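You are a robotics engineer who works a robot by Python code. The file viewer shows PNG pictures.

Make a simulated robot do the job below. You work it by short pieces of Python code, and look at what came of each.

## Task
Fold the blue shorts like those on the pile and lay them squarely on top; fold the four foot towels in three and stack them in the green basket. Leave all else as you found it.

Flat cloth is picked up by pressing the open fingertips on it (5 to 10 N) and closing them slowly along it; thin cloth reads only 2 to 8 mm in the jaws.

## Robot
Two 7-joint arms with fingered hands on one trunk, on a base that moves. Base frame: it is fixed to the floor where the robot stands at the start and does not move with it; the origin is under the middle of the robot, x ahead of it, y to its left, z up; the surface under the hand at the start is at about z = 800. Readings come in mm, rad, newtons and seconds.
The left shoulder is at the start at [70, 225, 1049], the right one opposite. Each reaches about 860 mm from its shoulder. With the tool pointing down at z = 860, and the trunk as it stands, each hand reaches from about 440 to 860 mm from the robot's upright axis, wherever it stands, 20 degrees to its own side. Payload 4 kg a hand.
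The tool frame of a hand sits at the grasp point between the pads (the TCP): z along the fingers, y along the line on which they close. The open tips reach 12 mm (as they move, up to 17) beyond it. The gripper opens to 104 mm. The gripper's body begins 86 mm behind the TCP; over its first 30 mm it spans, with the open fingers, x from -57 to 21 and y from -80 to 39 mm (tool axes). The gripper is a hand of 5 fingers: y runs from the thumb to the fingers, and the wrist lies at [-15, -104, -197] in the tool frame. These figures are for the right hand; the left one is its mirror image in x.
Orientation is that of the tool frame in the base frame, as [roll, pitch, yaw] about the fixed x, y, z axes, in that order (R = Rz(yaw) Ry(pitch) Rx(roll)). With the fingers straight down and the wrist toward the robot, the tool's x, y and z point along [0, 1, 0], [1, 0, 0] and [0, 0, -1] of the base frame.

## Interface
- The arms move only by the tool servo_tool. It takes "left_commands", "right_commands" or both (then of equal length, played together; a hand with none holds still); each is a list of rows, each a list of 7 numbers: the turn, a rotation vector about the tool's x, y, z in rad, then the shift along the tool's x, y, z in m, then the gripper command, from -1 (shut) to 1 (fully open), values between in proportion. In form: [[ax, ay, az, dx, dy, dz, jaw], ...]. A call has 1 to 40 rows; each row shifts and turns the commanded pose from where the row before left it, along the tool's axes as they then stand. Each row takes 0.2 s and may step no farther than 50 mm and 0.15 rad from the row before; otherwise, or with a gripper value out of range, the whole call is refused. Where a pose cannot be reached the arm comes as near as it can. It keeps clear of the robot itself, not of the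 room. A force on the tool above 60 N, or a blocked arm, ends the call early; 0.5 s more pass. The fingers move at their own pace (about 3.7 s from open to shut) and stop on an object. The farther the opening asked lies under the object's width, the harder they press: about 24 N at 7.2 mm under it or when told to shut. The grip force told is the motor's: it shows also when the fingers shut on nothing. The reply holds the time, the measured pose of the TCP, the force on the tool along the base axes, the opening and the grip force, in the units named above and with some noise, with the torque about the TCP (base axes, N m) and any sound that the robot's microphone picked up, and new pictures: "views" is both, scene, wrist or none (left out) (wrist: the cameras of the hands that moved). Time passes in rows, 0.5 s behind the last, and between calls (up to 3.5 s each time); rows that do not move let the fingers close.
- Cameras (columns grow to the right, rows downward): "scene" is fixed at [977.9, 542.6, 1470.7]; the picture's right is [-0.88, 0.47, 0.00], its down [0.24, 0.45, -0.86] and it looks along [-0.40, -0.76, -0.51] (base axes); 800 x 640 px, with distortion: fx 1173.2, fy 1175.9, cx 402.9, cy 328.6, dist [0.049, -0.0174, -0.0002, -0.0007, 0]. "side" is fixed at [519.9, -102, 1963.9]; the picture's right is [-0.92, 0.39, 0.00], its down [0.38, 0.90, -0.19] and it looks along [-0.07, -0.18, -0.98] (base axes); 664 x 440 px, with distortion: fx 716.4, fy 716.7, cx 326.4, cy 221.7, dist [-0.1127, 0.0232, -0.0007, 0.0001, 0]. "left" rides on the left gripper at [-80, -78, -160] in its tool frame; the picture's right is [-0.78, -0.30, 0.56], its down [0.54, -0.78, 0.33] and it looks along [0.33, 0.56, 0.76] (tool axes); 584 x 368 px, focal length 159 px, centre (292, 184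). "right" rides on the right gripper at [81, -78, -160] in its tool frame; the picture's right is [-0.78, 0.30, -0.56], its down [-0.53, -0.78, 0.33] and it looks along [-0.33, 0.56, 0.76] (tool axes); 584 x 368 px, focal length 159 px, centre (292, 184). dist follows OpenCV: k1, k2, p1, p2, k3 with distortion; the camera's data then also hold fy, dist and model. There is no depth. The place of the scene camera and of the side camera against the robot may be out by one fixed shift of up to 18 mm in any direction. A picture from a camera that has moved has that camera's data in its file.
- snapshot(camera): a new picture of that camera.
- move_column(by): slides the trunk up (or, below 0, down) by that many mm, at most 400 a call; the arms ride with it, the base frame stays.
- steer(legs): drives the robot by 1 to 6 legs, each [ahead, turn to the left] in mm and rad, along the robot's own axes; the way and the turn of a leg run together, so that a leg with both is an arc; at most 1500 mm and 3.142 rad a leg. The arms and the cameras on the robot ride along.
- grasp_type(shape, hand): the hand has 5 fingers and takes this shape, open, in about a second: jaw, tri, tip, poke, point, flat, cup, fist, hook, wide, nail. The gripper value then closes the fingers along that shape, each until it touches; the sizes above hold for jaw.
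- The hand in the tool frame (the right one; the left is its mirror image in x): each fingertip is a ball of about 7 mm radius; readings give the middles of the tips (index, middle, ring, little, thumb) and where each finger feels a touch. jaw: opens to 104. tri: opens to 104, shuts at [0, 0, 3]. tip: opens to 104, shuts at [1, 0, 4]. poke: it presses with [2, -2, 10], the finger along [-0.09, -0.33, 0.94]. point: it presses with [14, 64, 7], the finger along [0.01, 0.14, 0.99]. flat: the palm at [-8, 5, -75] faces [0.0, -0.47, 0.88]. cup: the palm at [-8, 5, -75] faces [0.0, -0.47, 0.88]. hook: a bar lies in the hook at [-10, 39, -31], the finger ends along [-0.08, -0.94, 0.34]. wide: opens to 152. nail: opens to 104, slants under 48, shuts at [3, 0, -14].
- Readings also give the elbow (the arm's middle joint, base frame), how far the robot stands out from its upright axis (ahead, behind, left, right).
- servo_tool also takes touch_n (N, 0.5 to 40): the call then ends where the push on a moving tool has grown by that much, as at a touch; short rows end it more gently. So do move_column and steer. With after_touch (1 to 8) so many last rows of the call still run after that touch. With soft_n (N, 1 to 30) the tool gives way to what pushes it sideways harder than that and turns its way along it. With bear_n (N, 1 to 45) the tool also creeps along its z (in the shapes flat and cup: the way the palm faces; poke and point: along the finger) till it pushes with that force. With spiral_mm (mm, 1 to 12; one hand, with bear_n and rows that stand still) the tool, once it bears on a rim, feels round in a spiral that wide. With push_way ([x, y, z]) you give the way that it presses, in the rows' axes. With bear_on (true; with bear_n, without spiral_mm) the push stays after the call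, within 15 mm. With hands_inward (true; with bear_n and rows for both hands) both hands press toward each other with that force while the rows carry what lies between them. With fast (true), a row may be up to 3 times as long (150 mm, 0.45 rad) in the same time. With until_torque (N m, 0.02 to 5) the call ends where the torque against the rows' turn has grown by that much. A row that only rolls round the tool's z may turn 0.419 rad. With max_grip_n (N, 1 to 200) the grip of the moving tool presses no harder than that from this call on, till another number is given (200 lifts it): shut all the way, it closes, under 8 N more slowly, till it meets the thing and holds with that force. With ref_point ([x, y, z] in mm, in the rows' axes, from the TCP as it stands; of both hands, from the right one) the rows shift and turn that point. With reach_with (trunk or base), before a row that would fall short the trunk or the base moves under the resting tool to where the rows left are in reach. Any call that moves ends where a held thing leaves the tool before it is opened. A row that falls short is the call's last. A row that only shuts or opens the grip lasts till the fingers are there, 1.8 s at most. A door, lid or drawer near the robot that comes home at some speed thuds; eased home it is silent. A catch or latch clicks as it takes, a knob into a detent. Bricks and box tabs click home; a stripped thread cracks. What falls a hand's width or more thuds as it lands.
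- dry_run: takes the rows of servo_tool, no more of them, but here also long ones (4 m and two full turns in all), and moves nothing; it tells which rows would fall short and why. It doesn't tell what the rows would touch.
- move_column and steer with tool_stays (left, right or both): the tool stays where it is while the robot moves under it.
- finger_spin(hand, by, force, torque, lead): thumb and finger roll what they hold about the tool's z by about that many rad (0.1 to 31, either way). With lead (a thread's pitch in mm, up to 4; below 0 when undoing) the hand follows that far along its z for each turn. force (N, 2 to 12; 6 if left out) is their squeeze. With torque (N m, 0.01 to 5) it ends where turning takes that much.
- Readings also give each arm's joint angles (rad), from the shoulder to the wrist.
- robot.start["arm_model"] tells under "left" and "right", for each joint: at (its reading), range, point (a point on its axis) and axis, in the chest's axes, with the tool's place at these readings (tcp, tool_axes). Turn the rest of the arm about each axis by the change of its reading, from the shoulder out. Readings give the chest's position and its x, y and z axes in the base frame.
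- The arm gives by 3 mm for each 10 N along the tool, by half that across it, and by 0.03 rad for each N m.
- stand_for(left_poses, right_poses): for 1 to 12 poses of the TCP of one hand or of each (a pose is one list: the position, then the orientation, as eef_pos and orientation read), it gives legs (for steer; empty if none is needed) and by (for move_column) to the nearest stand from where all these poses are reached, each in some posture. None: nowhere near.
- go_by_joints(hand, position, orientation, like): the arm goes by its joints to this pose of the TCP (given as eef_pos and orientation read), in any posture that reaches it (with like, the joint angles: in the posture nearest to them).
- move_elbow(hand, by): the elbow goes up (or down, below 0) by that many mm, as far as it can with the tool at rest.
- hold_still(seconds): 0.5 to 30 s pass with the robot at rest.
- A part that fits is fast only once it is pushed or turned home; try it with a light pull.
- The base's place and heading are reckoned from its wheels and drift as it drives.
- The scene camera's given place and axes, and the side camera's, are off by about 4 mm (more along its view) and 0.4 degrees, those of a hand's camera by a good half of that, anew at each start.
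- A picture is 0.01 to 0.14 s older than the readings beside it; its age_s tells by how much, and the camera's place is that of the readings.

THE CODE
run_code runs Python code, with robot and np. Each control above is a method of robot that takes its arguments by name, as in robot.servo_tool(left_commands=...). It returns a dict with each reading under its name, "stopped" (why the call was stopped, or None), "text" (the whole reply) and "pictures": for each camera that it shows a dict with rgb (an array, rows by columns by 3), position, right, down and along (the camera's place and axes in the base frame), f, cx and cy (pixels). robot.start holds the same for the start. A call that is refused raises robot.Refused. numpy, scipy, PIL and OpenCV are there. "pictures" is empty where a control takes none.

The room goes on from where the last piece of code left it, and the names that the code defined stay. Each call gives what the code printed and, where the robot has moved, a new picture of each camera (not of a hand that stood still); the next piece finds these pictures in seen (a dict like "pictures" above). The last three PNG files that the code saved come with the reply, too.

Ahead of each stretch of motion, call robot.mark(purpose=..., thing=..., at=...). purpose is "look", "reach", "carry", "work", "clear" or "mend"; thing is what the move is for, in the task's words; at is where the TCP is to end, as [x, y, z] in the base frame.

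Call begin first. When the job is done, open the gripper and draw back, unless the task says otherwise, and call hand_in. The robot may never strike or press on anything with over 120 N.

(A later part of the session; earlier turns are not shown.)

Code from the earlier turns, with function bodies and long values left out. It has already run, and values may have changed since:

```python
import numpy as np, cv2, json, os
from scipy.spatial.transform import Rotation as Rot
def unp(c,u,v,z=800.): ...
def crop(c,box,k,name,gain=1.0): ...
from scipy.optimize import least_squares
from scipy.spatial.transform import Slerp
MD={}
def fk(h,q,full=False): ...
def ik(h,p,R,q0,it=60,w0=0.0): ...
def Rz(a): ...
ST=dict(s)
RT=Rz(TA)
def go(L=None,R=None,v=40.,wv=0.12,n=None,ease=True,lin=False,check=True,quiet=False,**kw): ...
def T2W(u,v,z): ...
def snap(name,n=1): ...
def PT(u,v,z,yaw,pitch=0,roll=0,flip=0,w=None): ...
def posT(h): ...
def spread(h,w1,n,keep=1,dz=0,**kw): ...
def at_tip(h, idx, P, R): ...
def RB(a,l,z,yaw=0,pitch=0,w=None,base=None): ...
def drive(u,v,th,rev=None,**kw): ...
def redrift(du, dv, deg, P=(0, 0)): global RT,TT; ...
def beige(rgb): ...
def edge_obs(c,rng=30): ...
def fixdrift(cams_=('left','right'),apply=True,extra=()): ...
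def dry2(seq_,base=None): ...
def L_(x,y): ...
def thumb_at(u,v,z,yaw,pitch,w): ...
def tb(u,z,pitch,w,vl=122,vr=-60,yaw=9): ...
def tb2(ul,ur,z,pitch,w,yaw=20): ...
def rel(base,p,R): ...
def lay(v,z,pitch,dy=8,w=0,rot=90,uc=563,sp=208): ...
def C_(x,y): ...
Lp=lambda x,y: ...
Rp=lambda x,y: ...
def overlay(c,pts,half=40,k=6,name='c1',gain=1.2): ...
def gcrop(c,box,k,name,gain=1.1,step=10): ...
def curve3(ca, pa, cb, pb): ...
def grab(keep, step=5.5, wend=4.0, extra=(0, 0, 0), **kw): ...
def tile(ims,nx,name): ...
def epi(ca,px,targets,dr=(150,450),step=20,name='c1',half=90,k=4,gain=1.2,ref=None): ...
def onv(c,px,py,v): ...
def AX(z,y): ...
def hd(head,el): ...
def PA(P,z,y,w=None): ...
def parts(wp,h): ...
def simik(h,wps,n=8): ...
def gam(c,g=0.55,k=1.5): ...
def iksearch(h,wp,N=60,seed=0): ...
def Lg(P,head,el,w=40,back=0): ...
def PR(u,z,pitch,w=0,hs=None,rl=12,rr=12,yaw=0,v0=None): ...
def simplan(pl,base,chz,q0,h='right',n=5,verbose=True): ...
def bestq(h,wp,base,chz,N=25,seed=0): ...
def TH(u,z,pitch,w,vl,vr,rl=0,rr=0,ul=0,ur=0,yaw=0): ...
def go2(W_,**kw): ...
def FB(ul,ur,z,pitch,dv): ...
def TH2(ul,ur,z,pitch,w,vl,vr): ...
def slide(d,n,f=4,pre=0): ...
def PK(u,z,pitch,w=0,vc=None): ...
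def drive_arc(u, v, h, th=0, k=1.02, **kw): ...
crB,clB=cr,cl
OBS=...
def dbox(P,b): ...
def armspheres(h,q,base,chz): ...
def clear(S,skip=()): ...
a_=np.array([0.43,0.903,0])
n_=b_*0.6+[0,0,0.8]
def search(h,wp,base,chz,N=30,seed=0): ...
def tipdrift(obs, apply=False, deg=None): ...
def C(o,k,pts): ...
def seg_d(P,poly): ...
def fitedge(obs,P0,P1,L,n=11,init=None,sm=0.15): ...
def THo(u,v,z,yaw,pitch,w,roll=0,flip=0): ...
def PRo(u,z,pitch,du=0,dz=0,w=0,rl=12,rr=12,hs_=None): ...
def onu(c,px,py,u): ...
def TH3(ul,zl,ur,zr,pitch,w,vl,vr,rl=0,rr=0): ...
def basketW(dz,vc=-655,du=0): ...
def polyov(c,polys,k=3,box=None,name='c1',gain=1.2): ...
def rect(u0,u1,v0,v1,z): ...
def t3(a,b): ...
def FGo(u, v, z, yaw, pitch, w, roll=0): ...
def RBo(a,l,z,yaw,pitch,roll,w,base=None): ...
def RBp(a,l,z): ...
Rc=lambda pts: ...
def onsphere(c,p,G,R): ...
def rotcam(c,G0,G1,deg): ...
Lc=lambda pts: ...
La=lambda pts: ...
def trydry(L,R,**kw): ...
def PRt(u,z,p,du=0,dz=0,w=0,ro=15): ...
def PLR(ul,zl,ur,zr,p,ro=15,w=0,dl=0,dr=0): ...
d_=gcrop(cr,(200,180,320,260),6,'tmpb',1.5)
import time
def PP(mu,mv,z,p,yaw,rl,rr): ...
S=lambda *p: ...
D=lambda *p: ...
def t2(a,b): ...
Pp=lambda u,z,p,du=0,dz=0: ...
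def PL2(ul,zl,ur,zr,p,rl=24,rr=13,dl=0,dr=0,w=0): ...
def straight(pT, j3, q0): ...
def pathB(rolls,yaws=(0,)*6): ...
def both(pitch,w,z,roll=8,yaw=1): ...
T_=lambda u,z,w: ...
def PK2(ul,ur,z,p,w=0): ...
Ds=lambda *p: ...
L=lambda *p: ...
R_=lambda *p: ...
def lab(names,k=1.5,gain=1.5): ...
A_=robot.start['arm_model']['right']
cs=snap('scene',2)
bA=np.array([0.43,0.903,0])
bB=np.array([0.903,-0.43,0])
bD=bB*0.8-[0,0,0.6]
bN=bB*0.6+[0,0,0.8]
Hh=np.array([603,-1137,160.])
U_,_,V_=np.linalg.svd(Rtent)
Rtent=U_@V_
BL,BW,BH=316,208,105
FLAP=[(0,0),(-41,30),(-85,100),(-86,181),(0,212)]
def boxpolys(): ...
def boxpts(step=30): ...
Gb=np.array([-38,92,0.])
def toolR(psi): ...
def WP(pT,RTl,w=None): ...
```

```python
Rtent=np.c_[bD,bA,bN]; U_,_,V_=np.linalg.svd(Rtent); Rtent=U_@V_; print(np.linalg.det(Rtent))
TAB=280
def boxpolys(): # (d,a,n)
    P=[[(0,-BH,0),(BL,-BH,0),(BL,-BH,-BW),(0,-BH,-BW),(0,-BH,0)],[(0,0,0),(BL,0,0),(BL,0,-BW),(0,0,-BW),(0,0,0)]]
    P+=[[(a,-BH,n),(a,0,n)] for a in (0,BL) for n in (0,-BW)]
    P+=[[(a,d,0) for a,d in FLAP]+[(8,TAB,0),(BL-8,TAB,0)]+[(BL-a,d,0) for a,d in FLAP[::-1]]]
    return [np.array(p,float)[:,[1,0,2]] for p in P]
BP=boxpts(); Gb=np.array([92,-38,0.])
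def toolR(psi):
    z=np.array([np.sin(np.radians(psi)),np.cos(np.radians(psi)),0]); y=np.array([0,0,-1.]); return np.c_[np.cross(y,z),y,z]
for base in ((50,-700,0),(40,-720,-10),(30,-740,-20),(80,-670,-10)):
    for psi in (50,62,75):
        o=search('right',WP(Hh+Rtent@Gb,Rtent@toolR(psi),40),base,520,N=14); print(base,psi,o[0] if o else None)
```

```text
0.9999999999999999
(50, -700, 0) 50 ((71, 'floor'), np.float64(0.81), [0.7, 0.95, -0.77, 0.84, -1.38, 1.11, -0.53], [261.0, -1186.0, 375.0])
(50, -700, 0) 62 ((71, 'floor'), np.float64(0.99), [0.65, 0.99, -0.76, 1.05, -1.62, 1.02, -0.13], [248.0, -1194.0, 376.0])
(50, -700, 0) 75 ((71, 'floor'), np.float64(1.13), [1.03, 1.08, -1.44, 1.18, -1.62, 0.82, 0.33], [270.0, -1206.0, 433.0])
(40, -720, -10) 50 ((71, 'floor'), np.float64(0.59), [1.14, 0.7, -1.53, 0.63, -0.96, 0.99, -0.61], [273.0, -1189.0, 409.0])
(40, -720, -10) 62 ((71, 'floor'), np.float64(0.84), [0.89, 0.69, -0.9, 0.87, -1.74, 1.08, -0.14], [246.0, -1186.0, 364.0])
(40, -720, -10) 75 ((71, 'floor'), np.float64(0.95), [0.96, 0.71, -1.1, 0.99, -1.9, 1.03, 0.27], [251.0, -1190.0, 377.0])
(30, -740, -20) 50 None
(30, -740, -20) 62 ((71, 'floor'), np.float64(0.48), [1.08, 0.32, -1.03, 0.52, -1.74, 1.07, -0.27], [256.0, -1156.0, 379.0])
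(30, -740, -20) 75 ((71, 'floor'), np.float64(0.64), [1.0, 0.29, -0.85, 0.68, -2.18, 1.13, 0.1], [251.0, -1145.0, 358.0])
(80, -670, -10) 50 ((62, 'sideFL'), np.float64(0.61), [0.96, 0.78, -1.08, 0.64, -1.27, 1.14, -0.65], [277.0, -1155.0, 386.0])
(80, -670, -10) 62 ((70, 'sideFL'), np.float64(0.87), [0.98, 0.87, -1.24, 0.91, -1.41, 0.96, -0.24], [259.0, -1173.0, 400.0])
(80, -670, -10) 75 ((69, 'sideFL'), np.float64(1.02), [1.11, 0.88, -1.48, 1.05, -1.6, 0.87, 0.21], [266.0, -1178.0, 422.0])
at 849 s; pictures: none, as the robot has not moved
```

```python
def Rhang(g,th):
    n=np.array([np.cos(np.radians(g)),np.sin(np.radians(g)),0]); z=np.array([0,0,1.]); a0=np.cross(n,z); c_,s_=np.cos(np.radians(th)),np.sin(np.radians(th))
    return np.c_[s_*a0+c_*z,c_*a0-s_*z,n]
def boxat(G,Rb_,Gb_=None): return (BP-(Gb if Gb_ is None else Gb_))@Rb_.T+G
def bclear(P,skip=('floor',)): return min((round(float(dbox(P,b).min())),k) for k,b in OBS.items() if k not in skip)
def simpath(h,q,poses,n=6,box=True,verbose=True):
    # poses: (base,chz,pT,R_T[,Rbox]); follows them by least-norm steps
    q=np.array(q,float); out=[]
    for i,P in enumerate(poses):
        base,chz,p,R=P[:4]; Rb=Rz(np.radians(base[2])); b=np.array([base[0],base[1],chz])
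        p1,R1=Rb.T@(np.array(p)-b),Rb.T@R; p0,R0=fk(h,q); rv=Rot.from_matrix(R0.T@R1).as_rotvec(); cm=(1e9,''); dq=0
        for k in np.arange(1,n+1)/n:
            q2,e1,e2=ik(h,p0+(p1-p0)*k,R0@Rot.from_rotvec(rv*k).as_matrix(),q); dq=max(dq,np.abs(q2-q).max()); q=q2
            cm=min(cm,clear(armspheres(h,q,base,chz)))
        el=Rb@fk(h,q,True)[2][3]+b; bx=''
        if len(P)>4: B=boxat(np.array(p),P[4]); bx=f'box {bclear(B)} low {B[:,2].min():.0f}'
        if verbose: print(i,np.round(p).astype(int).tolist(),q.round(2).tolist(),f'e{e1:.0f}/{e2:.2f} dq{dq:.2f}','elb',el.round().astype(int).tolist(),cm,bx)
        out.append(q)
    return out
def liftpath(Rt0,G0,g,th,Gend,psi0,psi1,K=7,zpass=655):
    sl=Slerp([0,1],Rot.from_matrix([Rt0,Rhang(g,th)])); out=[]
    for s in np.linspace(0,1,K+1):
        R=sl(s).as_matrix(); low=((BP-Gb)@R.T)[:,2].min(); k=s*s*(3-2*s)
        xy=G0[:2]+(np.array(Gend)-G0[:2])*k-bA[:2]*70*np.sin(np.pi*min(1,s*1.2))
        out.append((np.r_[xy,G0[2] if s==0 else -low+2],R@toolR(psi0+(psi1-psi0)*s),R))
    out.append((np.r_[Gend,zpass],out[-1][1],out[-1][2])); return out
B0=(50,-700,0); G0=Hh+Rtent@Gb
for g in (70,95):
    print('gamma',g)
    LP=liftpath(Rtent,G0,g,68,(590,-1180),60,64)
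    q0=ik('right',G0-np.array([B0[0],B0[1],520]),Rtent@toolR(60),[0.8,1.0,-1.0,1.05,-1.55,0.98,-0.15])[0]
    qs=simpath('right',q0,[(B0,520,*x) for x in LP])
```

```text
gamma 70
0 [653, -1203, 105] [0.75, 1.03, -0.96, 1.02, -1.46, 0.96, -0.2] e0/0.00 dq0.00 elb [253, -1200, 394] (71, 'floor') box (0, 'mainRail') low -8
1 [634, -1234, 213] [0.87, 1.26, -1.0, 1.39, -1.72, 1.07, 0.06] e0/0.00 dq0.08 elb [216, -1234, 454] (75, 'sideFL') box (20, 'mainRail') low 2
2 [614, -1254, 299] [0.98, 1.38, -0.99, 1.62, -1.95, 1.24, 0.15] e0/0.00 dq0.04 elb [191, -1246, 486] (82, 'sideFL') box (51, 'sideRail') low 2
3 [598, -1257, 364] [1.05, 1.43, -0.97, 1.8, -2.17, 1.41, 0.19] e0/0.00 dq0.04 elb [179, -1249, 499] (83, 'sideFL') box (41, 'sideRail') low 2
4 [590, -1242, 406] [1.09, 1.42, -0.99, 1.96, -2.41, 1.57, 0.2] e0/0.00 dq0.04 elb [184, -1249, 499] (83, 'sideFL') box (47, 'sideRail') low 2
5 [589, -1212, 433] [1.11, 1.35, -1.04, 2.08, -2.68, 1.74, 0.17] e0/0.00 dq0.05 elb [205, -1243, 489] (83, 'sideFL') box (59, 'sideRail') low 2
6 [593, -1181, 434] [1.82, 1.26, -2.0, 2.13, -2.82, 1.8, 0.36] e0/0.00 dq0.31 elb [237, -1233, 542] (78, 'sideFL') box (71, 'sideRail') low 2
7 [590, -1180, 406] [2.04, 0.99, -2.53, 2.08, -2.82, 1.88, 0.63] e14/0.07 dq0.24 elb [297, -1195, 593] (66, 'sideFL') box (76, 'sideRail') low 2
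8 [590, -1180, 655] [2.66, 1.12, -2.41, 2.08, -2.64, 1.76, -0.01] e0/0.00 dq0.12 elb [204, -1217, 651] (55, 'sideTop') box (128, 'wallR') low 251
gamma 95
0 [653, -1203, 105] [0.75, 1.03, -0.96, 1.02, -1.46, 0.96, -0.2] e0/0.00 dq0.00 elb [253, -1200, 394] (71, 'floor') box (0, 'mainRail') low -8
1 [634, -1234, 213] [0.83, 1.29, -0.98, 1.4, -1.68, 0.99, -0.02] e0/0.00 dq0.08 elb [207, -1237, 455] (75, 'sideFL') box (22, 'mainRail') low 2
2 [614, -1254, 300] [0.89, 1.45, -0.96, 1.64, -1.88, 1.06, 0.04] e0/0.00 dq0.05 elb [170, -1251, 495] (83, 'sideFL') box (54, 'sideRail') low 2
3 [598, -1257, 367] [0.93, 1.56, -0.94, 1.83, -2.09, 1.1, 0.06] e0/0.00 dq0.04 elb [142, -1255, 519] (83, 'sideFL') box (46, 'sideRail') low 2
4 [590, -1242, 414] [0.94, 1.62, -0.92, 2.0, -2.33, 1.15, 0.09] e0/0.00 dq0.04 elb [127, -1255, 530] (83, 'sideFL') box (62, 'sideRail') low 2
5 [589, -1212, 443] [0.93, 1.61, -0.93, 2.14, -2.62, 1.21, 0.12] e0/0.00 dq0.05 elb [129, -1255, 528] (83, 'sideFL') box (92, 'sideRail') low 2
6 [593, -1181, 440] [-0.31, 2.28, -0.19, 2.22, -2.82, 1.1, 0.87] e12/0.07 dq1.06 elb [203, -1177, 718] (-12, 'sideTop') box (125, 'sideRail') low 2
7 [590, -1180, 406] [-0.75, 2.53, -0.26, 2.2, -2.82, 1.42, 1.42] e77/0.41 dq0.50 elb [316, -1120, 701] (-31, 'sideTop') box (118, 'wallR') low 2
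8 [590, -1180, 655] [0.2, 2.3, -0.19, 2.15, -2.67, 0.9, 0.31] e0/0.00 dq0.53 elb [95, -1173, 737] (-60, 'sideTop') box (118, 'wallR') low 251
at 849 s; pictures: none, as the robot has not moved
```

```python
for g,Ge in ((125,(640,-1210)),(140,(640,-1210)),(155,(620,-1210))):
    print('gamma',g)
    LP=liftpath(Rtent,G0,g,66,Ge,60,62)
    qs=simpath('right',q0,[(B0,520,*x) for x in LP])
```

```text
gamma 125
0 [653, -1203, 105] [0.75, 1.03, -0.96, 1.02, -1.46, 0.96, -0.2] e0/0.00 dq0.00 elb [253, -1200, 394] (71, 'floor') box (0, 'mainRail') low -8
1 [637, -1236, 209] [0.77, 1.3, -0.95, 1.37, -1.6, 0.91, -0.16] e0/0.00 dq0.07 elb [201, -1238, 453] (75, 'sideFL') box (27, 'mainRail') low 2
2 [624, -1260, 295] [0.79, 1.49, -0.93, 1.57, -1.71, 0.83, -0.22] e0/0.00 dq0.04 elb [160, -1252, 498] (83, 'sideFL') box (56, 'mainRail') low 2
3 [618, -1269, 363] [0.8, 1.61, -0.91, 1.69, -1.83, 0.72, -0.29] e0/0.00 dq0.03 elb [129, -1255, 528] (83, 'sideFL') box (94, 'sideRail') low 2
4 [620, -1260, 424] [0.83, 1.69, -0.89, 1.78, -2.0, 0.61, -0.34] e0/0.00 dq0.03 elb [111, -1254, 545] (83, 'sideFL') box (135, 'sideRail') low 2
5 [630, -1236, 453] [0.84, 1.7, -0.93, 1.85, -2.33, 0.47, -0.26] e0/0.00 dq0.06 elb [108, -1254, 547] (83, 'sideFL') box (113, 'wallR') low 2
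6 [641, -1210, 447] [1.94, 1.66, -2.05, 1.85, -2.82, 0.36, -0.15] e0/0.00 dq0.78 elb [113, -1255, 508] (83, 'sideFL') box (84, 'wallR') low 2
7 [640, -1210, 406] [2.42, 1.79, -2.53, 1.77, -2.82, 0.09, -0.54] e25/0.07 dq0.50 elb [92, -1249, 463] (83, 'sideFL') box (45, 'wallR') low 2
8 [640, -1210, 655] [1.78, 1.58, -1.36, 1.7, -1.87, 0.5, -1.29] e0/0.00 dq0.35 elb [135, -1255, 528] (83, 'sideFL') box (45, 'wallR') low 251
gamma 140
0 [653, -1203, 105] [0.75, 1.03, -0.96, 1.02, -1.46, 0.96, -0.2] e0/0.00 dq0.00 elb [253, -1200, 394] (71, 'floor') box (0, 'mainRail') low -8
1 [637, -1236, 205] [0.73, 1.3, -0.93, 1.36, -1.54, 0.86, -0.23] e0/0.00 dq0.07 elb [198, -1239, 451] (75, 'sideFL') box (23, 'mainRail') low 2
2 [624, -1260, 289] [0.72, 1.5, -0.91, 1.53, -1.57, 0.73, -0.38] e0/0.00 dq0.04 elb [155, -1253, 499] (83, 'sideFL') box (44, 'mainRail') low 2
3 [618, -1269, 362] [0.73, 1.64, -0.9, 1.63, -1.57, 0.57, -0.58] e0/0.00 dq0.04 elb [124, -1255, 534] (83, 'sideFL') box (78, 'mainRail') low 2
4 [620, -1260, 425] [0.76, 1.72, -0.89, 1.69, -1.56, 0.42, -0.8] e0/0.00 dq0.05 elb [107, -1254, 552] (83, 'sideFL') box (106, 'mainRail') low 2
5 [630, -1236, 455] [0.78, 1.71, -0.92, 1.71, -1.55, 0.23, -1.07] e0/0.00 dq0.07 elb [107, -1254, 551] (83, 'sideFL') box (101, 'wallR') low 2
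6 [641, -1210, 448] [1.41, 1.64, -1.57, 1.68, -0.61, 0.07, -2.35] e0/0.00 dq0.39 elb [118, -1255, 520] (83, 'sideFL') box (79, 'wallR') low 2
7 [640, -1210, 406] [2.43, 1.75, -2.53, 1.64, -0.39, 0.22, -2.96] e30/0.09 dq0.54 elb [100, -1251, 472] (83, 'sideFL') box (50, 'wallR') low 2
8 [640, -1210, 655] [2.17, 1.53, -1.78, 1.47, -0.98, 0.54, -2.17] e0/0.00 dq0.23 elb [149, -1254, 535] (83, 'sideFL') box (50, 'wallR') low 251
gamma 155
0 [653, -1203, 105] [0.75, 1.03, -0.96, 1.02, -1.46, 0.96, -0.2] e0/0.00 dq0.00 elb [253, -1200, 394] (71, 'floor') box (0, 'mainRail') low -8
1 [636, -1236, 200] [0.69, 1.3, -0.91, 1.34, -1.48, 0.83, -0.32] e0/0.00 dq0.07 elb [195, -1239, 449] (76, 'sideFL') box (16, 'mainRail') low 2
2 [620, -1260, 281] [0.63, 1.51, -0.87, 1.49, -1.37, 0.65, -0.6] e0/0.00 dq0.06 elb [150, -1253, 500] (83, 'sideFL') box (34, 'mainRail') low 2
3 [610, -1269, 360] [0.65, 1.67, -0.89, 1.57, -1.13, 0.48, -1.02] e0/0.00 dq0.09 elb [119, -1255, 542] (83, 'sideFL') box (63, 'mainRail') low 2
4 [608, -1260, 425] [0.81, 1.73, -0.99, 1.59, -0.85, 0.4, -1.55] e0/0.00 dq0.09 elb [101, -1253, 553] (83, 'sideFL') box (78, 'mainRail') low 2
5 [614, -1236, 455] [1.05, 1.7, -1.19, 1.58, -0.5, 0.38, -2.18] e0/0.00 dq0.11 elb [103, -1255, 538] (83, 'sideFL') box (92, 'mainRail') low 2
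6 [622, -1210, 449] [1.46, 1.62, -1.63, 1.5, -0.02, 0.45, -2.96] e0/0.00 dq0.23 elb [123, -1255, 519] (83, 'sideFL') box (88, 'wallR') low 2
7 [620, -1210, 406] [2.53, 1.8, -2.53, 1.54, -0.44, 0.59, -2.96] e44/0.13 dq0.94 elb [96, -1249, 457] (83, 'sideFL') box (73, 'wallR') low 2
8 [620, -1210, 655] [2.58, 1.45, -2.29, 1.23, -0.38, 0.82, -2.7] e0/0.00 dq0.09 elb [161, -1250, 561] (83, 'sideFL') box (73, 'wallR') low 251
at 849 s; pictures: none, as the robot has not moved
```

```python
def scoreLP(B,chz,q0,LP,n=5):
    q=np.array(q0,float); Rb=Rz(np.radians(B[2])); b=np.array([B[0],B[1],chz]); rng=MD['right']['rng']; mg=9; cm=1e9; bc=1e9; mdq=0; err=0
    for p,R,Rx_ in LP:
        p1,R1=Rb.T@(np.array(p)-b),Rb.T@R; p0,R0=fk('right',q); rv=Rot.from_matrix(R0.T@R1).as_rotvec()
        for k in np.arange(1,n+1)/n:
            q2,e1,e2=ik('right',p0+(p1-p0)*k,R0@Rot.from_rotvec(rv*k).as_matrix(),q,it=15); mdq=max(mdq,np.abs(q2-q).max()); q=q2; err=max(err,e1)
        mg=min(mg,np.min(np.minimum(q-rng[:,0],rng[:,1]-q))); cm=min(cm,clear(armspheres('right',q,B,chz))[0])
        if p is not LP[0][0]: bc=min(bc,bclear(boxat(np.array(p),Rx_))[0])
    return round(mg,2),cm,bc,round(mdq,2),round(err),q.round(2).tolist()
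def qswivel(h,p,R,q0,j3):
    # the posture for this pose with joint 3 at the given value
    def res(x):
        q=np.r_[x[:2],j3,x[2:]]; pp,RR=fk(h,q); return np.r_[(p-pp)/300,Rot.from_matrix(R@RR.T).as_rotvec()]
    s=least_squares(res,np.r_[q0[:2],q0[3:]]); return np.r_[s.x[:2],j3,s.x[2:]]
res_=[]
t0=time.time()
for B in ((50,-700,0),(35,-735,-15)):
  Rb_=Rz(np.radians(B[2]))
  for j3 in (-0.4,-0.9):
    qq=qswivel('right',Rb_.T@(G0-np.array([B[0],B[1],520])),Rb_.T@Rtent@toolR(60),q0,j3)
    for g in (75,90,105,120):
        for Ge in ((640,-1130),(640,-1200),(720,-1170)):
            LP=liftpath(Rtent,G0,g,66,Ge,60,62)
            sc=scoreLP(B,520,qq,LP); res_.append((B,j3,g,Ge,*sc))
print(time.time()-t0)
for x in sorted(res_,key=lambda x:-x[4])[:20]: print(x)
```

```text
3.7695059776306152
((50, -700, 0), -0.4, 75, (640, -1130), np.float64(0.04), 17, 18, np.float64(0.25), 5, [2.58, 0.93, -2.4, 1.98, -2.55, 1.67, 0.11])
((50, -700, 0), -0.4, 75, (640, -1200), np.float64(0.04), 53, 21, np.float64(0.39), 18, [2.62, 1.1, -2.44, 1.92, -2.66, 1.53, -0.02])
((50, -700, 0), -0.4, 75, (720, -1170), np.float64(0.04), 14, 20, np.float64(0.2), 1, [2.45, 0.82, -2.44, 1.64, -2.56, 1.43, 0.11])
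((50, -700, 0), -0.4, 90, (640, -1130), np.float64(0.04), 55, 19, np.float64(0.66), 31, [2.7, 1.13, -2.46, 2.06, -2.65, 1.37, -0.03])
((50, -700, 0), -0.4, 90, (640, -1200), np.float64(0.04), 71, 23, np.float64(1.14), 38, [2.71, 1.32, -2.43, 1.97, -2.71, 1.22, -0.23])
((50, -700, 0), -0.4, 90, (720, -1170), np.float64(0.04), 34, 21, np.float64(0.44), 24, [2.56, 0.98, -2.49, 1.73, -2.65, 1.12, 0.03])
((50, -700, 0), -0.4, 105, (640, -1130), np.float64(0.04), 71, 20, np.float64(0.96), 47, [2.67, 1.37, -2.32, 2.06, -2.64, 1.05, -0.31])
((50, -700, 0), -0.4, 105, (640, -1200), np.float64(0.04), -17, 24, np.float64(0.64), 12, [0.8, 0.74, 0.27, 1.92, -2.78, 1.33, -1.44])
((50, -700, 0), -0.4, 105, (720, -1170), np.float64(0.04), -58, 22, np.float64(1.77), 37, [1.2, 1.14, -0.65, 1.71, -2.73, 1.04, -0.8])
((50, -700, 0), -0.4, 120, (640, -1130), np.float64(0.04), 71, 22, np.float64(0.58), 0, [0.69, 1.26, -0.06, 1.96, -2.38, 0.95, -1.01])
((50, -700, 0), -0.4, 120, (640, -1200), np.float64(0.04), 71, 26, np.float64(1.08), 31, [2.29, 1.58, -1.87, 1.79, -2.16, 0.59, -0.99])
((50, -700, 0), -0.4, 120, (720, -1170), np.float64(0.04), 71, 24, np.float64(0.19), 0, [1.03, 1.12, -0.37, 1.61, -2.35, 0.83, -1.23])
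((50, -700, 0), -0.9, 75, (640, -1130), np.float64(0.04), 17, 18, np.float64(0.24), 5, [2.58, 0.93, -2.4, 1.98, -2.55, 1.67, 0.11])
((50, -700, 0), -0.9, 75, (640, -1200), np.float64(0.04), 53, 21, np.float64(0.39), 18, [2.62, 1.1, -2.44, 1.92, -2.66, 1.53, -0.02])
((50, -700, 0), -0.9, 75, (720, -1170), np.float64(0.04), 14, 20, np.float64(0.2), 1, [2.45, 0.82, -2.44, 1.64, -2.56, 1.43, 0.11])
((50, -700, 0), -0.9, 90, (640, -1130), np.float64(0.04), 55, 19, np.float64(0.66), 31, [2.7, 1.13, -2.46, 2.06, -2.65, 1.37, -0.03])
((50, -700, 0), -0.9, 90, (640, -1200), np.float64(0.04), 71, 23, np.float64(1.13), 38, [2.71, 1.32, -2.43, 1.97, -2.71, 1.22, -0.23])
((50, -700, 0), -0.9, 90, (720, -1170), np.float64(0.04), 34, 21, np.float64(0.44), 24, [2.56, 0.98, -2.49, 1.73, -2.65, 1.12, 0.03])
((50, -700, 0), -0.9, 105, (640, -1130), np.float64(0.04), 71, 20, np.float64(0.91), 47, [2.67, 1.37, -2.32, 2.06, -2.64, 1.05, -0.31])
((50, -700, 0), -0.9, 105, (640, -1200), np.float64(0.04), -17, 24, np.float64(0.67), 12, [0.8, 0.74, 0.27, 1.92, -2.78, 1.33, -1.44])
at 849 s; pictures: none, as the robot has not moved
```

```python
COMb=np.array([10.,158,-72])
def armT(q,B,chz,h='right'):
    Rb=Rz(np.radians(B[2])); p,R=fk(h,q); return Rb@p+[B[0],B[1],chz],Rb@R
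def optlift(B,chz,Rt0,G0,qs0,psi=60,K=8,zpass=650,vend=-1150,uend=620):
    rng=MD['right']['rng']; OB=[b for k,b in OBS.items() if k in('mainTop','mainFR','mainRR','mainRail','sideTop','sideFL','sideRL','sideRail','wallR','wallF')]
    BPs=boxpts(70); g_=(COMb-Gb)/np.linalg.norm(COMb-Gb)
    def res(x):
        Q=x.reshape(K+1,7); out=[]
        for k,q in enumerate(Q):
            p,R=armT(q,B,chz); Rx_=R@toolR(psi).T
            if k==0: out+=list((p-G0)/1.)+list(Rot.from_matrix(R@(Rt0@toolR(psi)).T).as_rotvec()*200)
            P=(BPs-Gb)@Rx_.T+p; low=P[:,2].min(); al=np.degrees(np.arccos(np.clip(-(Rx_@g_)[2],-1,1)))
            if k>0: out+=[min(low,0)/4,max(low-10,0)*np.clip((al-20)/15,0,1)/10,max(0,(35 if k>1 else 20)-min(dbox(P,b).min() for b in OB))/4]
            S=armspheres('right',q,B,chz); out.append(max(0,55-min((dbox(S[:,:3],b)-S[:,3]).min() for b in OB))/4)
            out+=list(np.maximum(0,0.35-np.minimum(q-rng[:,0],rng[:,1]-q))*15)+[max(0,q[1]-1.25)*15,max(0,0.35-q[5])*15]
            if k==K: out+=[(p[2]-zpass)/3,R[2,1]*30,(R[2,2]+0.08)*20,(p[1]-vend)/40,(p[0]-uend)/60]
        return np.r_[out,np.diff(Q,axis=0).ravel()*4,np.diff(Q,2,axis=0).ravel()*12]
    s=least_squares(res,np.array(qs0).ravel(),max_nfev=60); return s.x.reshape(K+1,7),s.cost
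qe=np.array([0.9,1.1,-0.6,1.6,-1.5,0.4,-1.1])
t0=time.time(); Q,cost=optlift(B0,520,Rtent,G0,np.linspace(q0,qe,9)); print(cost,time.time()-t0)
def report(Q,B,chz,psi=60):
    g_=(COMb-Gb)/np.linalg.norm(COMb-Gb); LP=[]
    for q in Q:
        p,R=armT(q,B,chz); Rx_=R@toolR(psi).T; P=boxat(p,Rx_); LP.append((p,R,Rx_))
        print(p.round(),q.round(2),'low',round(P[:,2].min()),'al',round(np.degrees(np.arccos(-(Rx_@g_)[2]))),'n',Rx_[:,2].round(2),'a',Rx_[:,1].round(2),bclear(P),clear(armspheres('right',q,B,chz)))
    return LP
LP=report(Q,B0,520)
qs=simpath('right',Q[0],[(B0,520,*x) for x in LP])
```

```text
2.615107737897279 22.820757389068604
[  653. -1203.   105.] [ 0.57  0.92 -0.53  1.02 -1.73  1.12 -0.2 ] low -8 al 88 n [ 0.54 -0.26  0.8 ] a [0.43 0.9  0.  ] (0, 'mainRail') (71, 'floor')
[  683. -1233.   181.] [ 0.62  0.99 -0.5   1.11 -1.8   1.08 -0.3 ] low 0 al 78 n [ 0.42 -0.07  0.91] a [ 0.35  0.93 -0.09] (21, 'mainRail') (75, 'sideFL')
[  702. -1252.   252.] [ 0.66  1.05 -0.47  1.19 -1.88  1.05 -0.4 ] low 0 al 66 n [0.29 0.13 0.95] a [ 0.28  0.94 -0.21] (35, 'mainRail') (76, 'sideFL')
[  713. -1254.   316.] [ 0.69  1.1  -0.45  1.29 -1.96  1.02 -0.5 ] low 0 al 54 n [0.15 0.34 0.93] a [ 0.21  0.91 -0.36] (49, 'mainRail') (77, 'sideFL')
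[  720. -1245.   377.] [ 0.72  1.14 -0.42  1.39 -2.05  0.99 -0.6 ] low 0 al 41 n [0.   0.53 0.85] a [ 0.15  0.84 -0.52] (70, 'mainRail') (78, 'sideFL')
[  721. -1227.   437.] [ 0.75  1.17 -0.4   1.49 -2.13  0.96 -0.71] low 12 al 27 n [-0.15  0.68  0.71] a [ 0.13  0.73 -0.67] (98, 'mainRail') (79, 'sideFL')
[  715. -1205.   507.] [ 0.79  1.2  -0.37  1.61 -2.22  0.94 -0.81] low 56 al 13 n [-0.3   0.8   0.52] a [ 0.17  0.58 -0.8 ] (113, 'wallF') (80, 'sideFL')
[  699. -1178.   580.] [ 0.83  1.23 -0.32  1.72 -2.31  0.91 -0.92] low 134 al 3 n [-0.42  0.86  0.28] a [ 0.25  0.41 -0.88] (112, 'wallF') (81, 'sideFL')
[  671. -1148.   650.] [ 0.87  1.26 -0.28  1.84 -2.39  0.88 -1.02] low 245 al 19 n [-0.48  0.88  0.  ] a [ 0.37  0.21 -0.9 ] (112, 'wallF') (82, 'sideFL')
0 [653, -1203, 105] [0.57, 0.92, -0.53, 1.02, -1.73, 1.12, -0.2] e0/0.00 dq0.00 elb [246, -1182, 355] (71, 'floor') box (0, 'mainRail') low -8
1 [683, -1233, 181] [0.62, 1.0, -0.52, 1.11, -1.79, 1.07, -0.29] e0/0.00 dq0.02 elb [243, -1197, 379] (74, 'sideFL') box (21, 'mainRail') low -0
2 [702, -1252, 252] [0.67, 1.07, -0.51, 1.19, -1.86, 1.03, -0.39] e0/0.00 dq0.02 elb [238, -1210, 401] (75, 'sideFL') box (35, 'mainRail') low -0
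3 [713, -1254, 316] [0.72, 1.13, -0.51, 1.29, -1.93, 0.99, -0.48] e0/0.00 dq0.02 elb [232, -1219, 418] (77, 'sideFL') box (49, 'mainRail') low 0
4 [720, -1245, 377] [0.76, 1.17, -0.51, 1.39, -2.02, 0.96, -0.58] e0/0.00 dq0.02 elb [227, -1225, 433] (78, 'sideFL') box (70, 'mainRail') low -0
5 [721, -1227, 437] [0.8, 1.22, -0.51, 1.49, -2.1, 0.92, -0.67] e0/0.00 dq0.02 elb [221, -1231, 447] (79, 'sideFL') box (98, 'mainRail') low 12
6 [715, -1205, 507] [0.86, 1.26, -0.5, 1.61, -2.19, 0.89, -0.76] e0/0.00 dq0.02 elb [215, -1236, 461] (81, 'sideFL') box (113, 'wallF') low 56
7 [699, -1178, 580] [0.92, 1.3, -0.48, 1.72, -2.29, 0.85, -0.85] e0/0.00 dq0.02 elb [208, -1240, 475] (82, 'sideFL') box (112, 'wallF') low 134
8 [671, -1148, 650] [0.98, 1.34, -0.45, 1.84, -2.39, 0.83, -0.94] e0/0.00 dq0.02 elb [200, -1244, 488] (83, 'sideFL') box (112, 'wallF') low 245
at 849 s; pictures: none, as the robot has not moved
```

View /tmp/start_side.png

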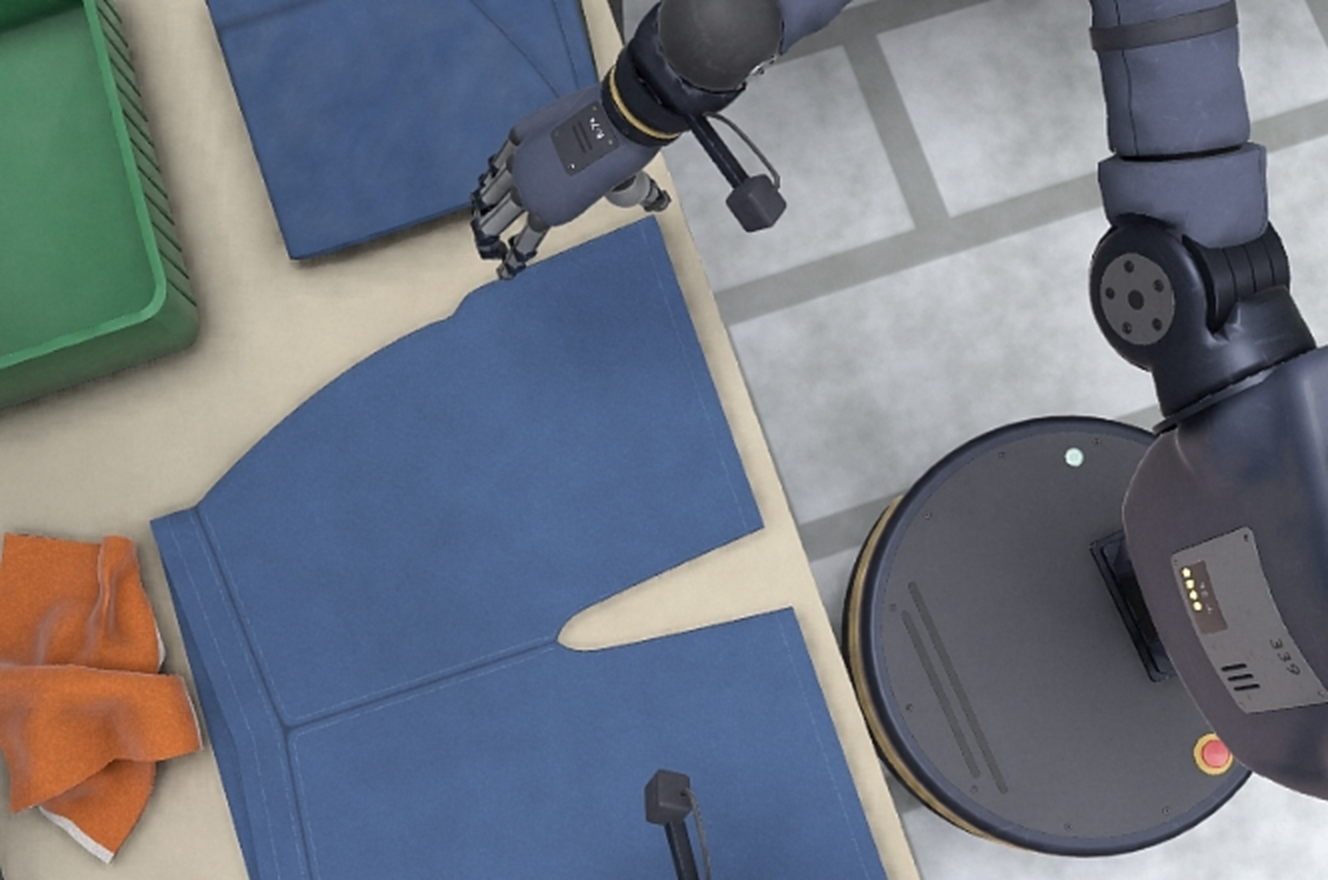

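```python
sd=snap('side',3); cs=snap('scene',2)
print([unp(sd,*p,0).round().tolist() for p in ((663,0),(663,220),(663,439),(400,0))])
print([unp(sd,*p,800).round().tolist() for p in ((663,0),(663,220),(663,439),(400,0))])
print([onv(cs,*p,-591).round().tolist() for p in ((725,0),(735,145),(650,150),(600,110),(480,40),(540,80),(680,490))])
crop(gam(sd,0.7,1.3),(380,0,600,120),6,'c1',1); crop(gam(cs,0.7,1.3),(440,0,800,260),4,'c2',1)
```

```text
[[-813.0, -761.0, 0.0], [-521.0, -126.0, 0.0], [-283.0, 438.0, 0.0], [-28.0, -1004.0, 0.0]]
[[-269.0, -476.0, 800.0], [-96.0, -99.0, 800.0], [46.0, 236.0, 800.0], [197.0, -620.0, 800.0]]
[[-26.0, -591.0, 1073.0], [-76.0, -591.0, 875.0], [60.0, -591.0, 889.0], [142.0, -591.0, 955.0], [314.0, -591.0, 1064.0], [231.0, -591.0, 1006.0], [-71.0, -591.0, 291.0]]
at 849 s; pictures: c1.png, c2.png
```

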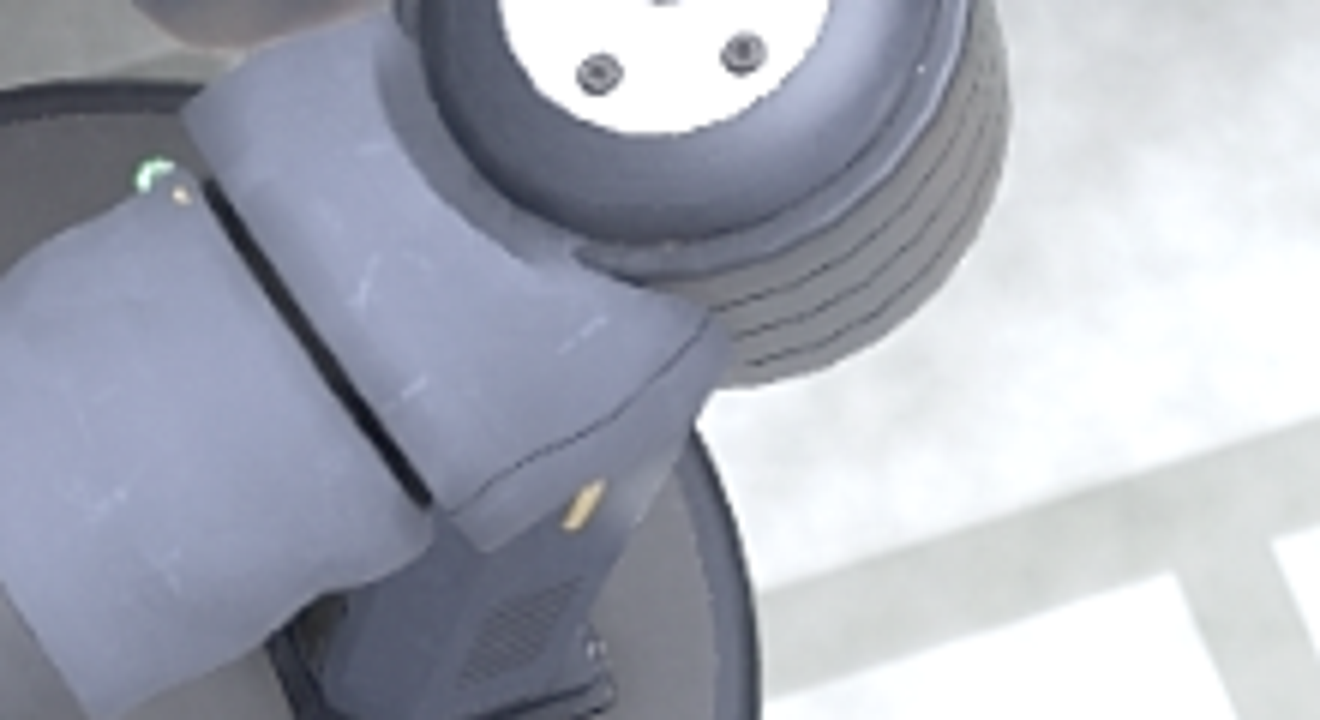

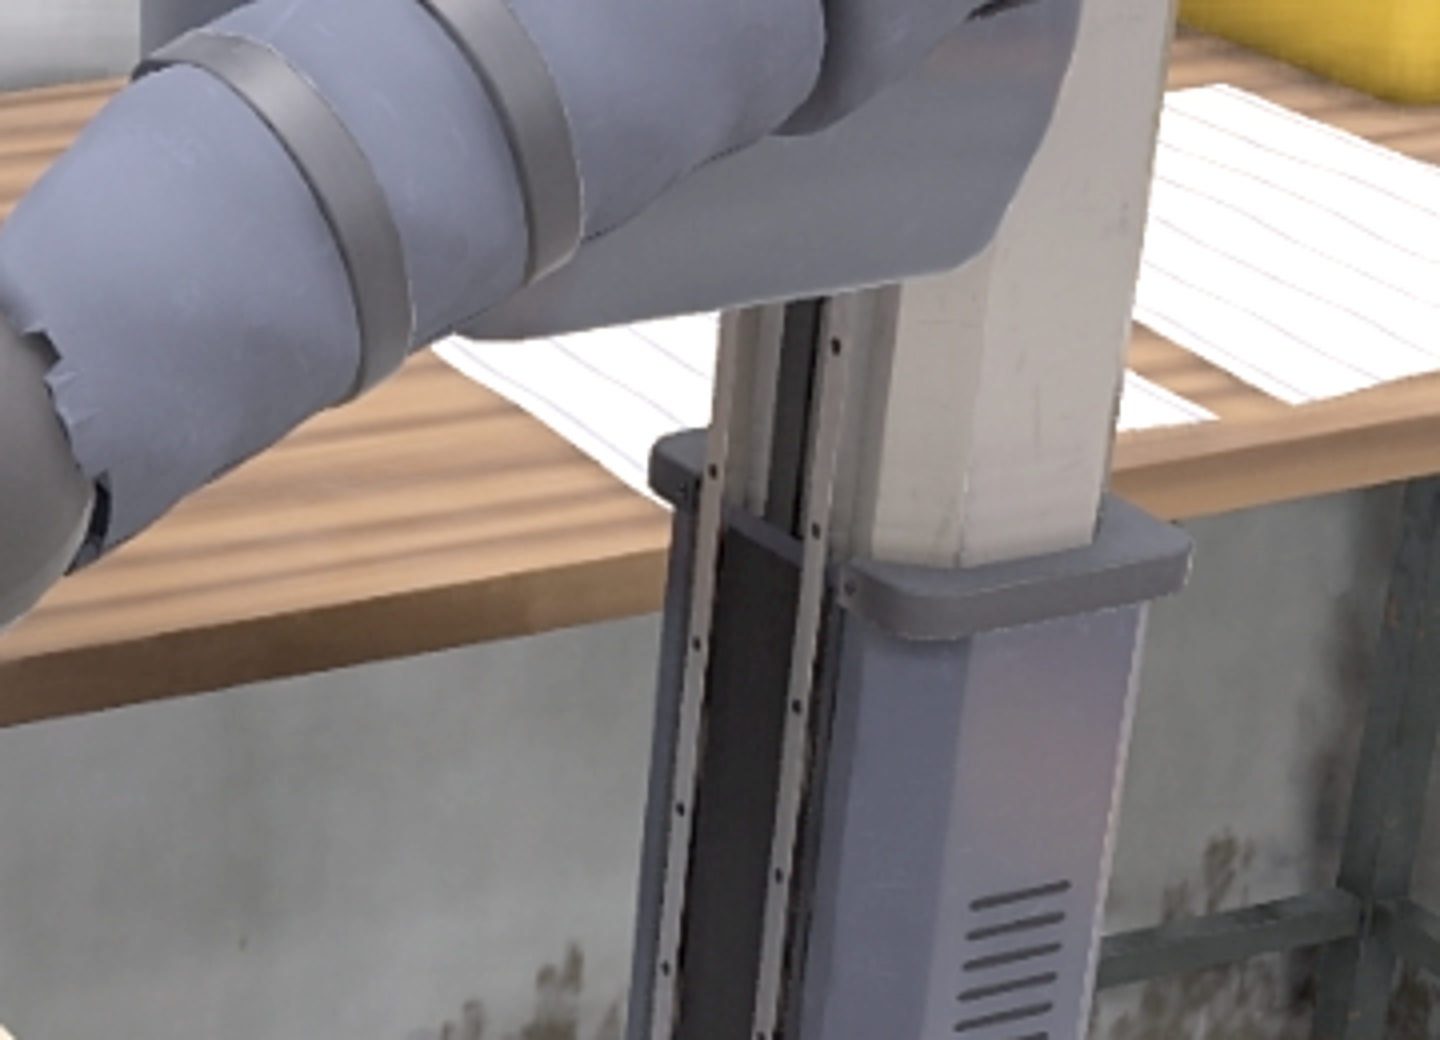

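```python
robot.mark(purpose='clear',thing='pink foot towel',at=T2W(574,-990,1075).round().tolist())
Lw=[PT(820,-560,1050,-3,8,-6,w=55),RB(490,110,1075,-8,12,w=45)]
Rw=[PT(810,-790,1050,0,8,6,w=55),RB(430,-400,1075,-5,12,w=42)]
simik('right',Rw); simik('left',Lw)
r=go(L=Lw,R=Rw)
print(ST['left_joint angles'],ST['right_joint angles'],ST['stands out'])
cl=snap('left',3); cr=snap('right',4)
polyov(gam(cr,0.7,1.6),[p@Rtent.T+Hh for p in boxpolys()],k=3,box=(0,100,400,368),name='c1',gain=1)
```

```text
[ 1.23  0.75 -1.02  1.65  0.84 -1.27  0.83] 0 0.0 elbow [  460. -1025.  1135.]
[ 1.    1.86 -0.95  2.36  1.1  -0.87  0.88] 0 0.0 elbow [  159. -1137.  1261.]
[ 1.21  0.27 -0.97  1.47  0.59 -1.42  0.88] 0 0.0 elbow [ 518. -290. 1107.]
[ 1.08  0.65 -0.89  2.32  0.66 -1.77  1.05] 0 0.0 elbow [ 457. -176. 1093.]
rows 13, wall 4s; err {'left': [92.6, 29.0, 0.6], 'right': [94.0, 28.2, -1.0]}
t=852.4 stopped=None
 left: T[633.1, -477.6, 1075.6] F=[-1.4, -2.3, 3.4] w=45.2 g=0.1 elbowT=[457.0, -172.0, 1099.0]
 right: T[578.0, -988.7, 1074.0] F=[-0.2, -0.5, -0.6] w=42.4 g=0.1 elbowT=[159.0, -1137.0, 1261.0]
  left joints allow a turn about the tool's z of: [4.189, -1.571]
  right joints allow a turn about the tool's z of: [1.047, -3.665]
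[1.101, 0.668, -0.911, 2.32, 0.674, -1.756, 1.073] [1.004, 1.857, -0.956, 2.351, 1.114, -0.853, 0.867] [550.0, 270.0, 490.0, 620.0]
at 852 s; pictures: scene, right, left, side, c1.png
```

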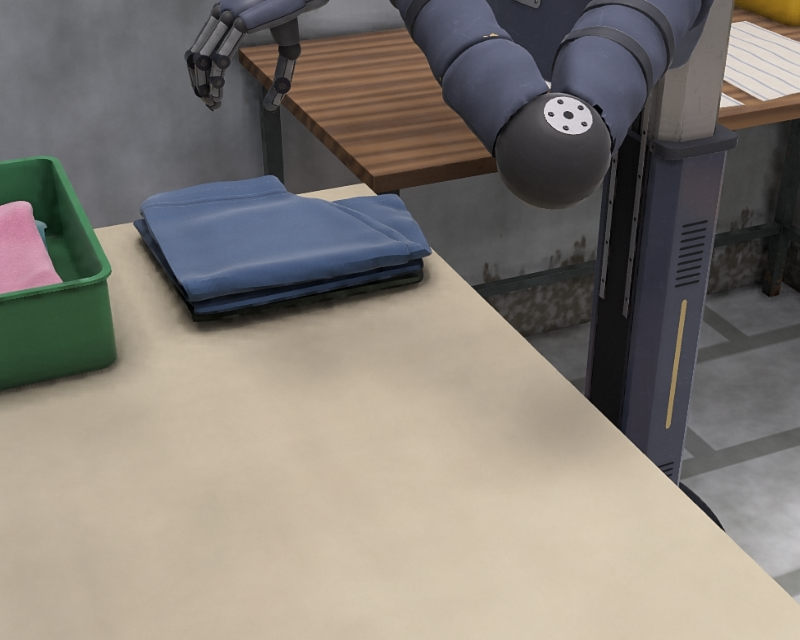

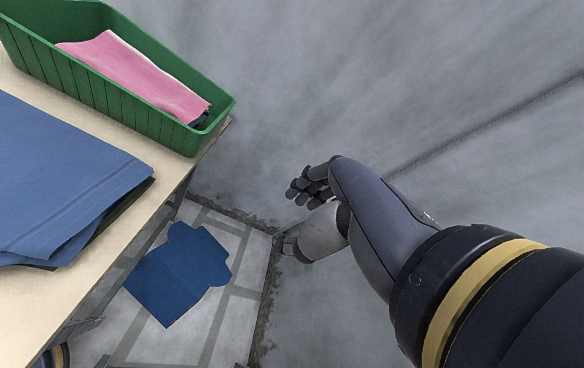

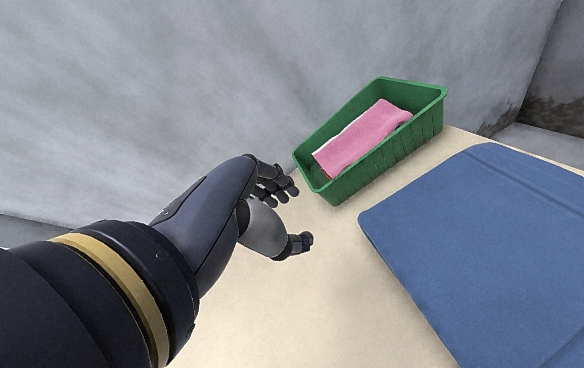

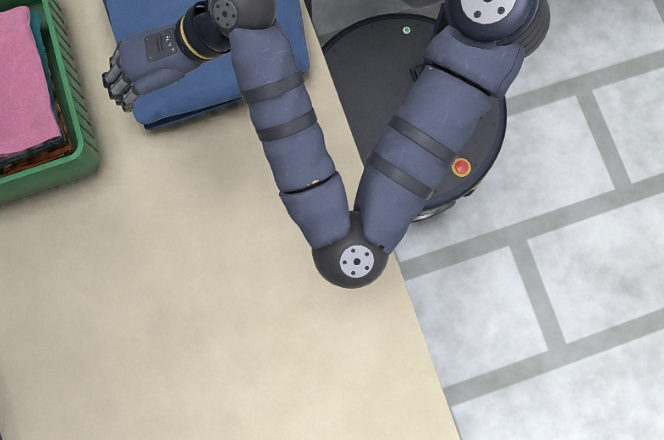

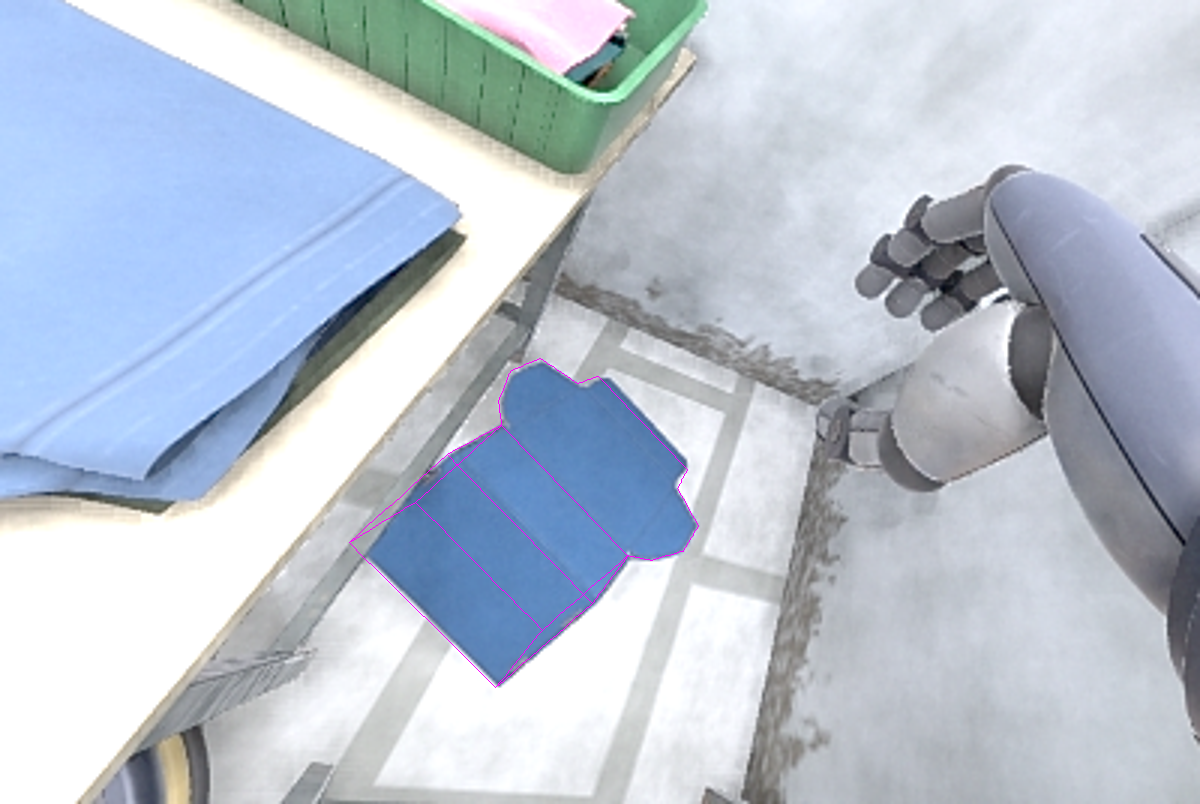

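```python
import inspect
print(ST.keys())
from PIL import Image
cs=snap('scene',2); cd=snap('side',2); cl=snap('left',2); cr=snap('right',2)
print(cs.keys())
Image.fromarray(cs['rgb'].astype(np.uint8)).save('/tmp/a.png');Image.fromarray(cd['rgb'].astype(np.uint8)).save('/tmp/b.png')
Image.fromarray(np.vstack([cl['rgb'],cr['rgb']]).astype(np.uint8)).resize((1168,1472)).save('/tmp/c.png')
```

```text
dict_keys(['stopped', 'text', 'time_s', 'left_eef_pos', 'left_orientation', 'left_wrist_force', 'left_ft_torque', 'left_grip_width', 'left_grasp_force', 'left_shape', 'left_fingertips', 'left_joint angles', 'left_elbow', 'right_eef_pos', 'right_orientation', 'right_wrist_force', 'right_ft_torque', 'right_grip_width', 'right_grasp_force', 'right_shape', 'right_fingertips', 'right_joint angles', 'right_elbow', 'trunk travel left (down, up)', 'robot x, y, heading', 'stands out', 'chest position', 'chest axes', 'pictures', 'arm_model', "left joints allow a turn about the tool's z of", "right joints allow a turn about the tool's z of", 'left_mean force', 'right_mean force', 'stopped in row 11 (left hand)', 'cut short', 'right_touch', 'stopped in row 4 (left hand)', 'the right forearm leant on something, up to 14 N', 'heard', 'left_touch', 'the left forearm leant on something, up to 10 N'])
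dict_keys(['position', 'right', 'down', 'along', 'f', 'cx', 'cy', 'fy', 'dist', 'model', 'age_s', 'rgb', 'name'])
at 852 s; pictures: a.png, b.png, c.png
```

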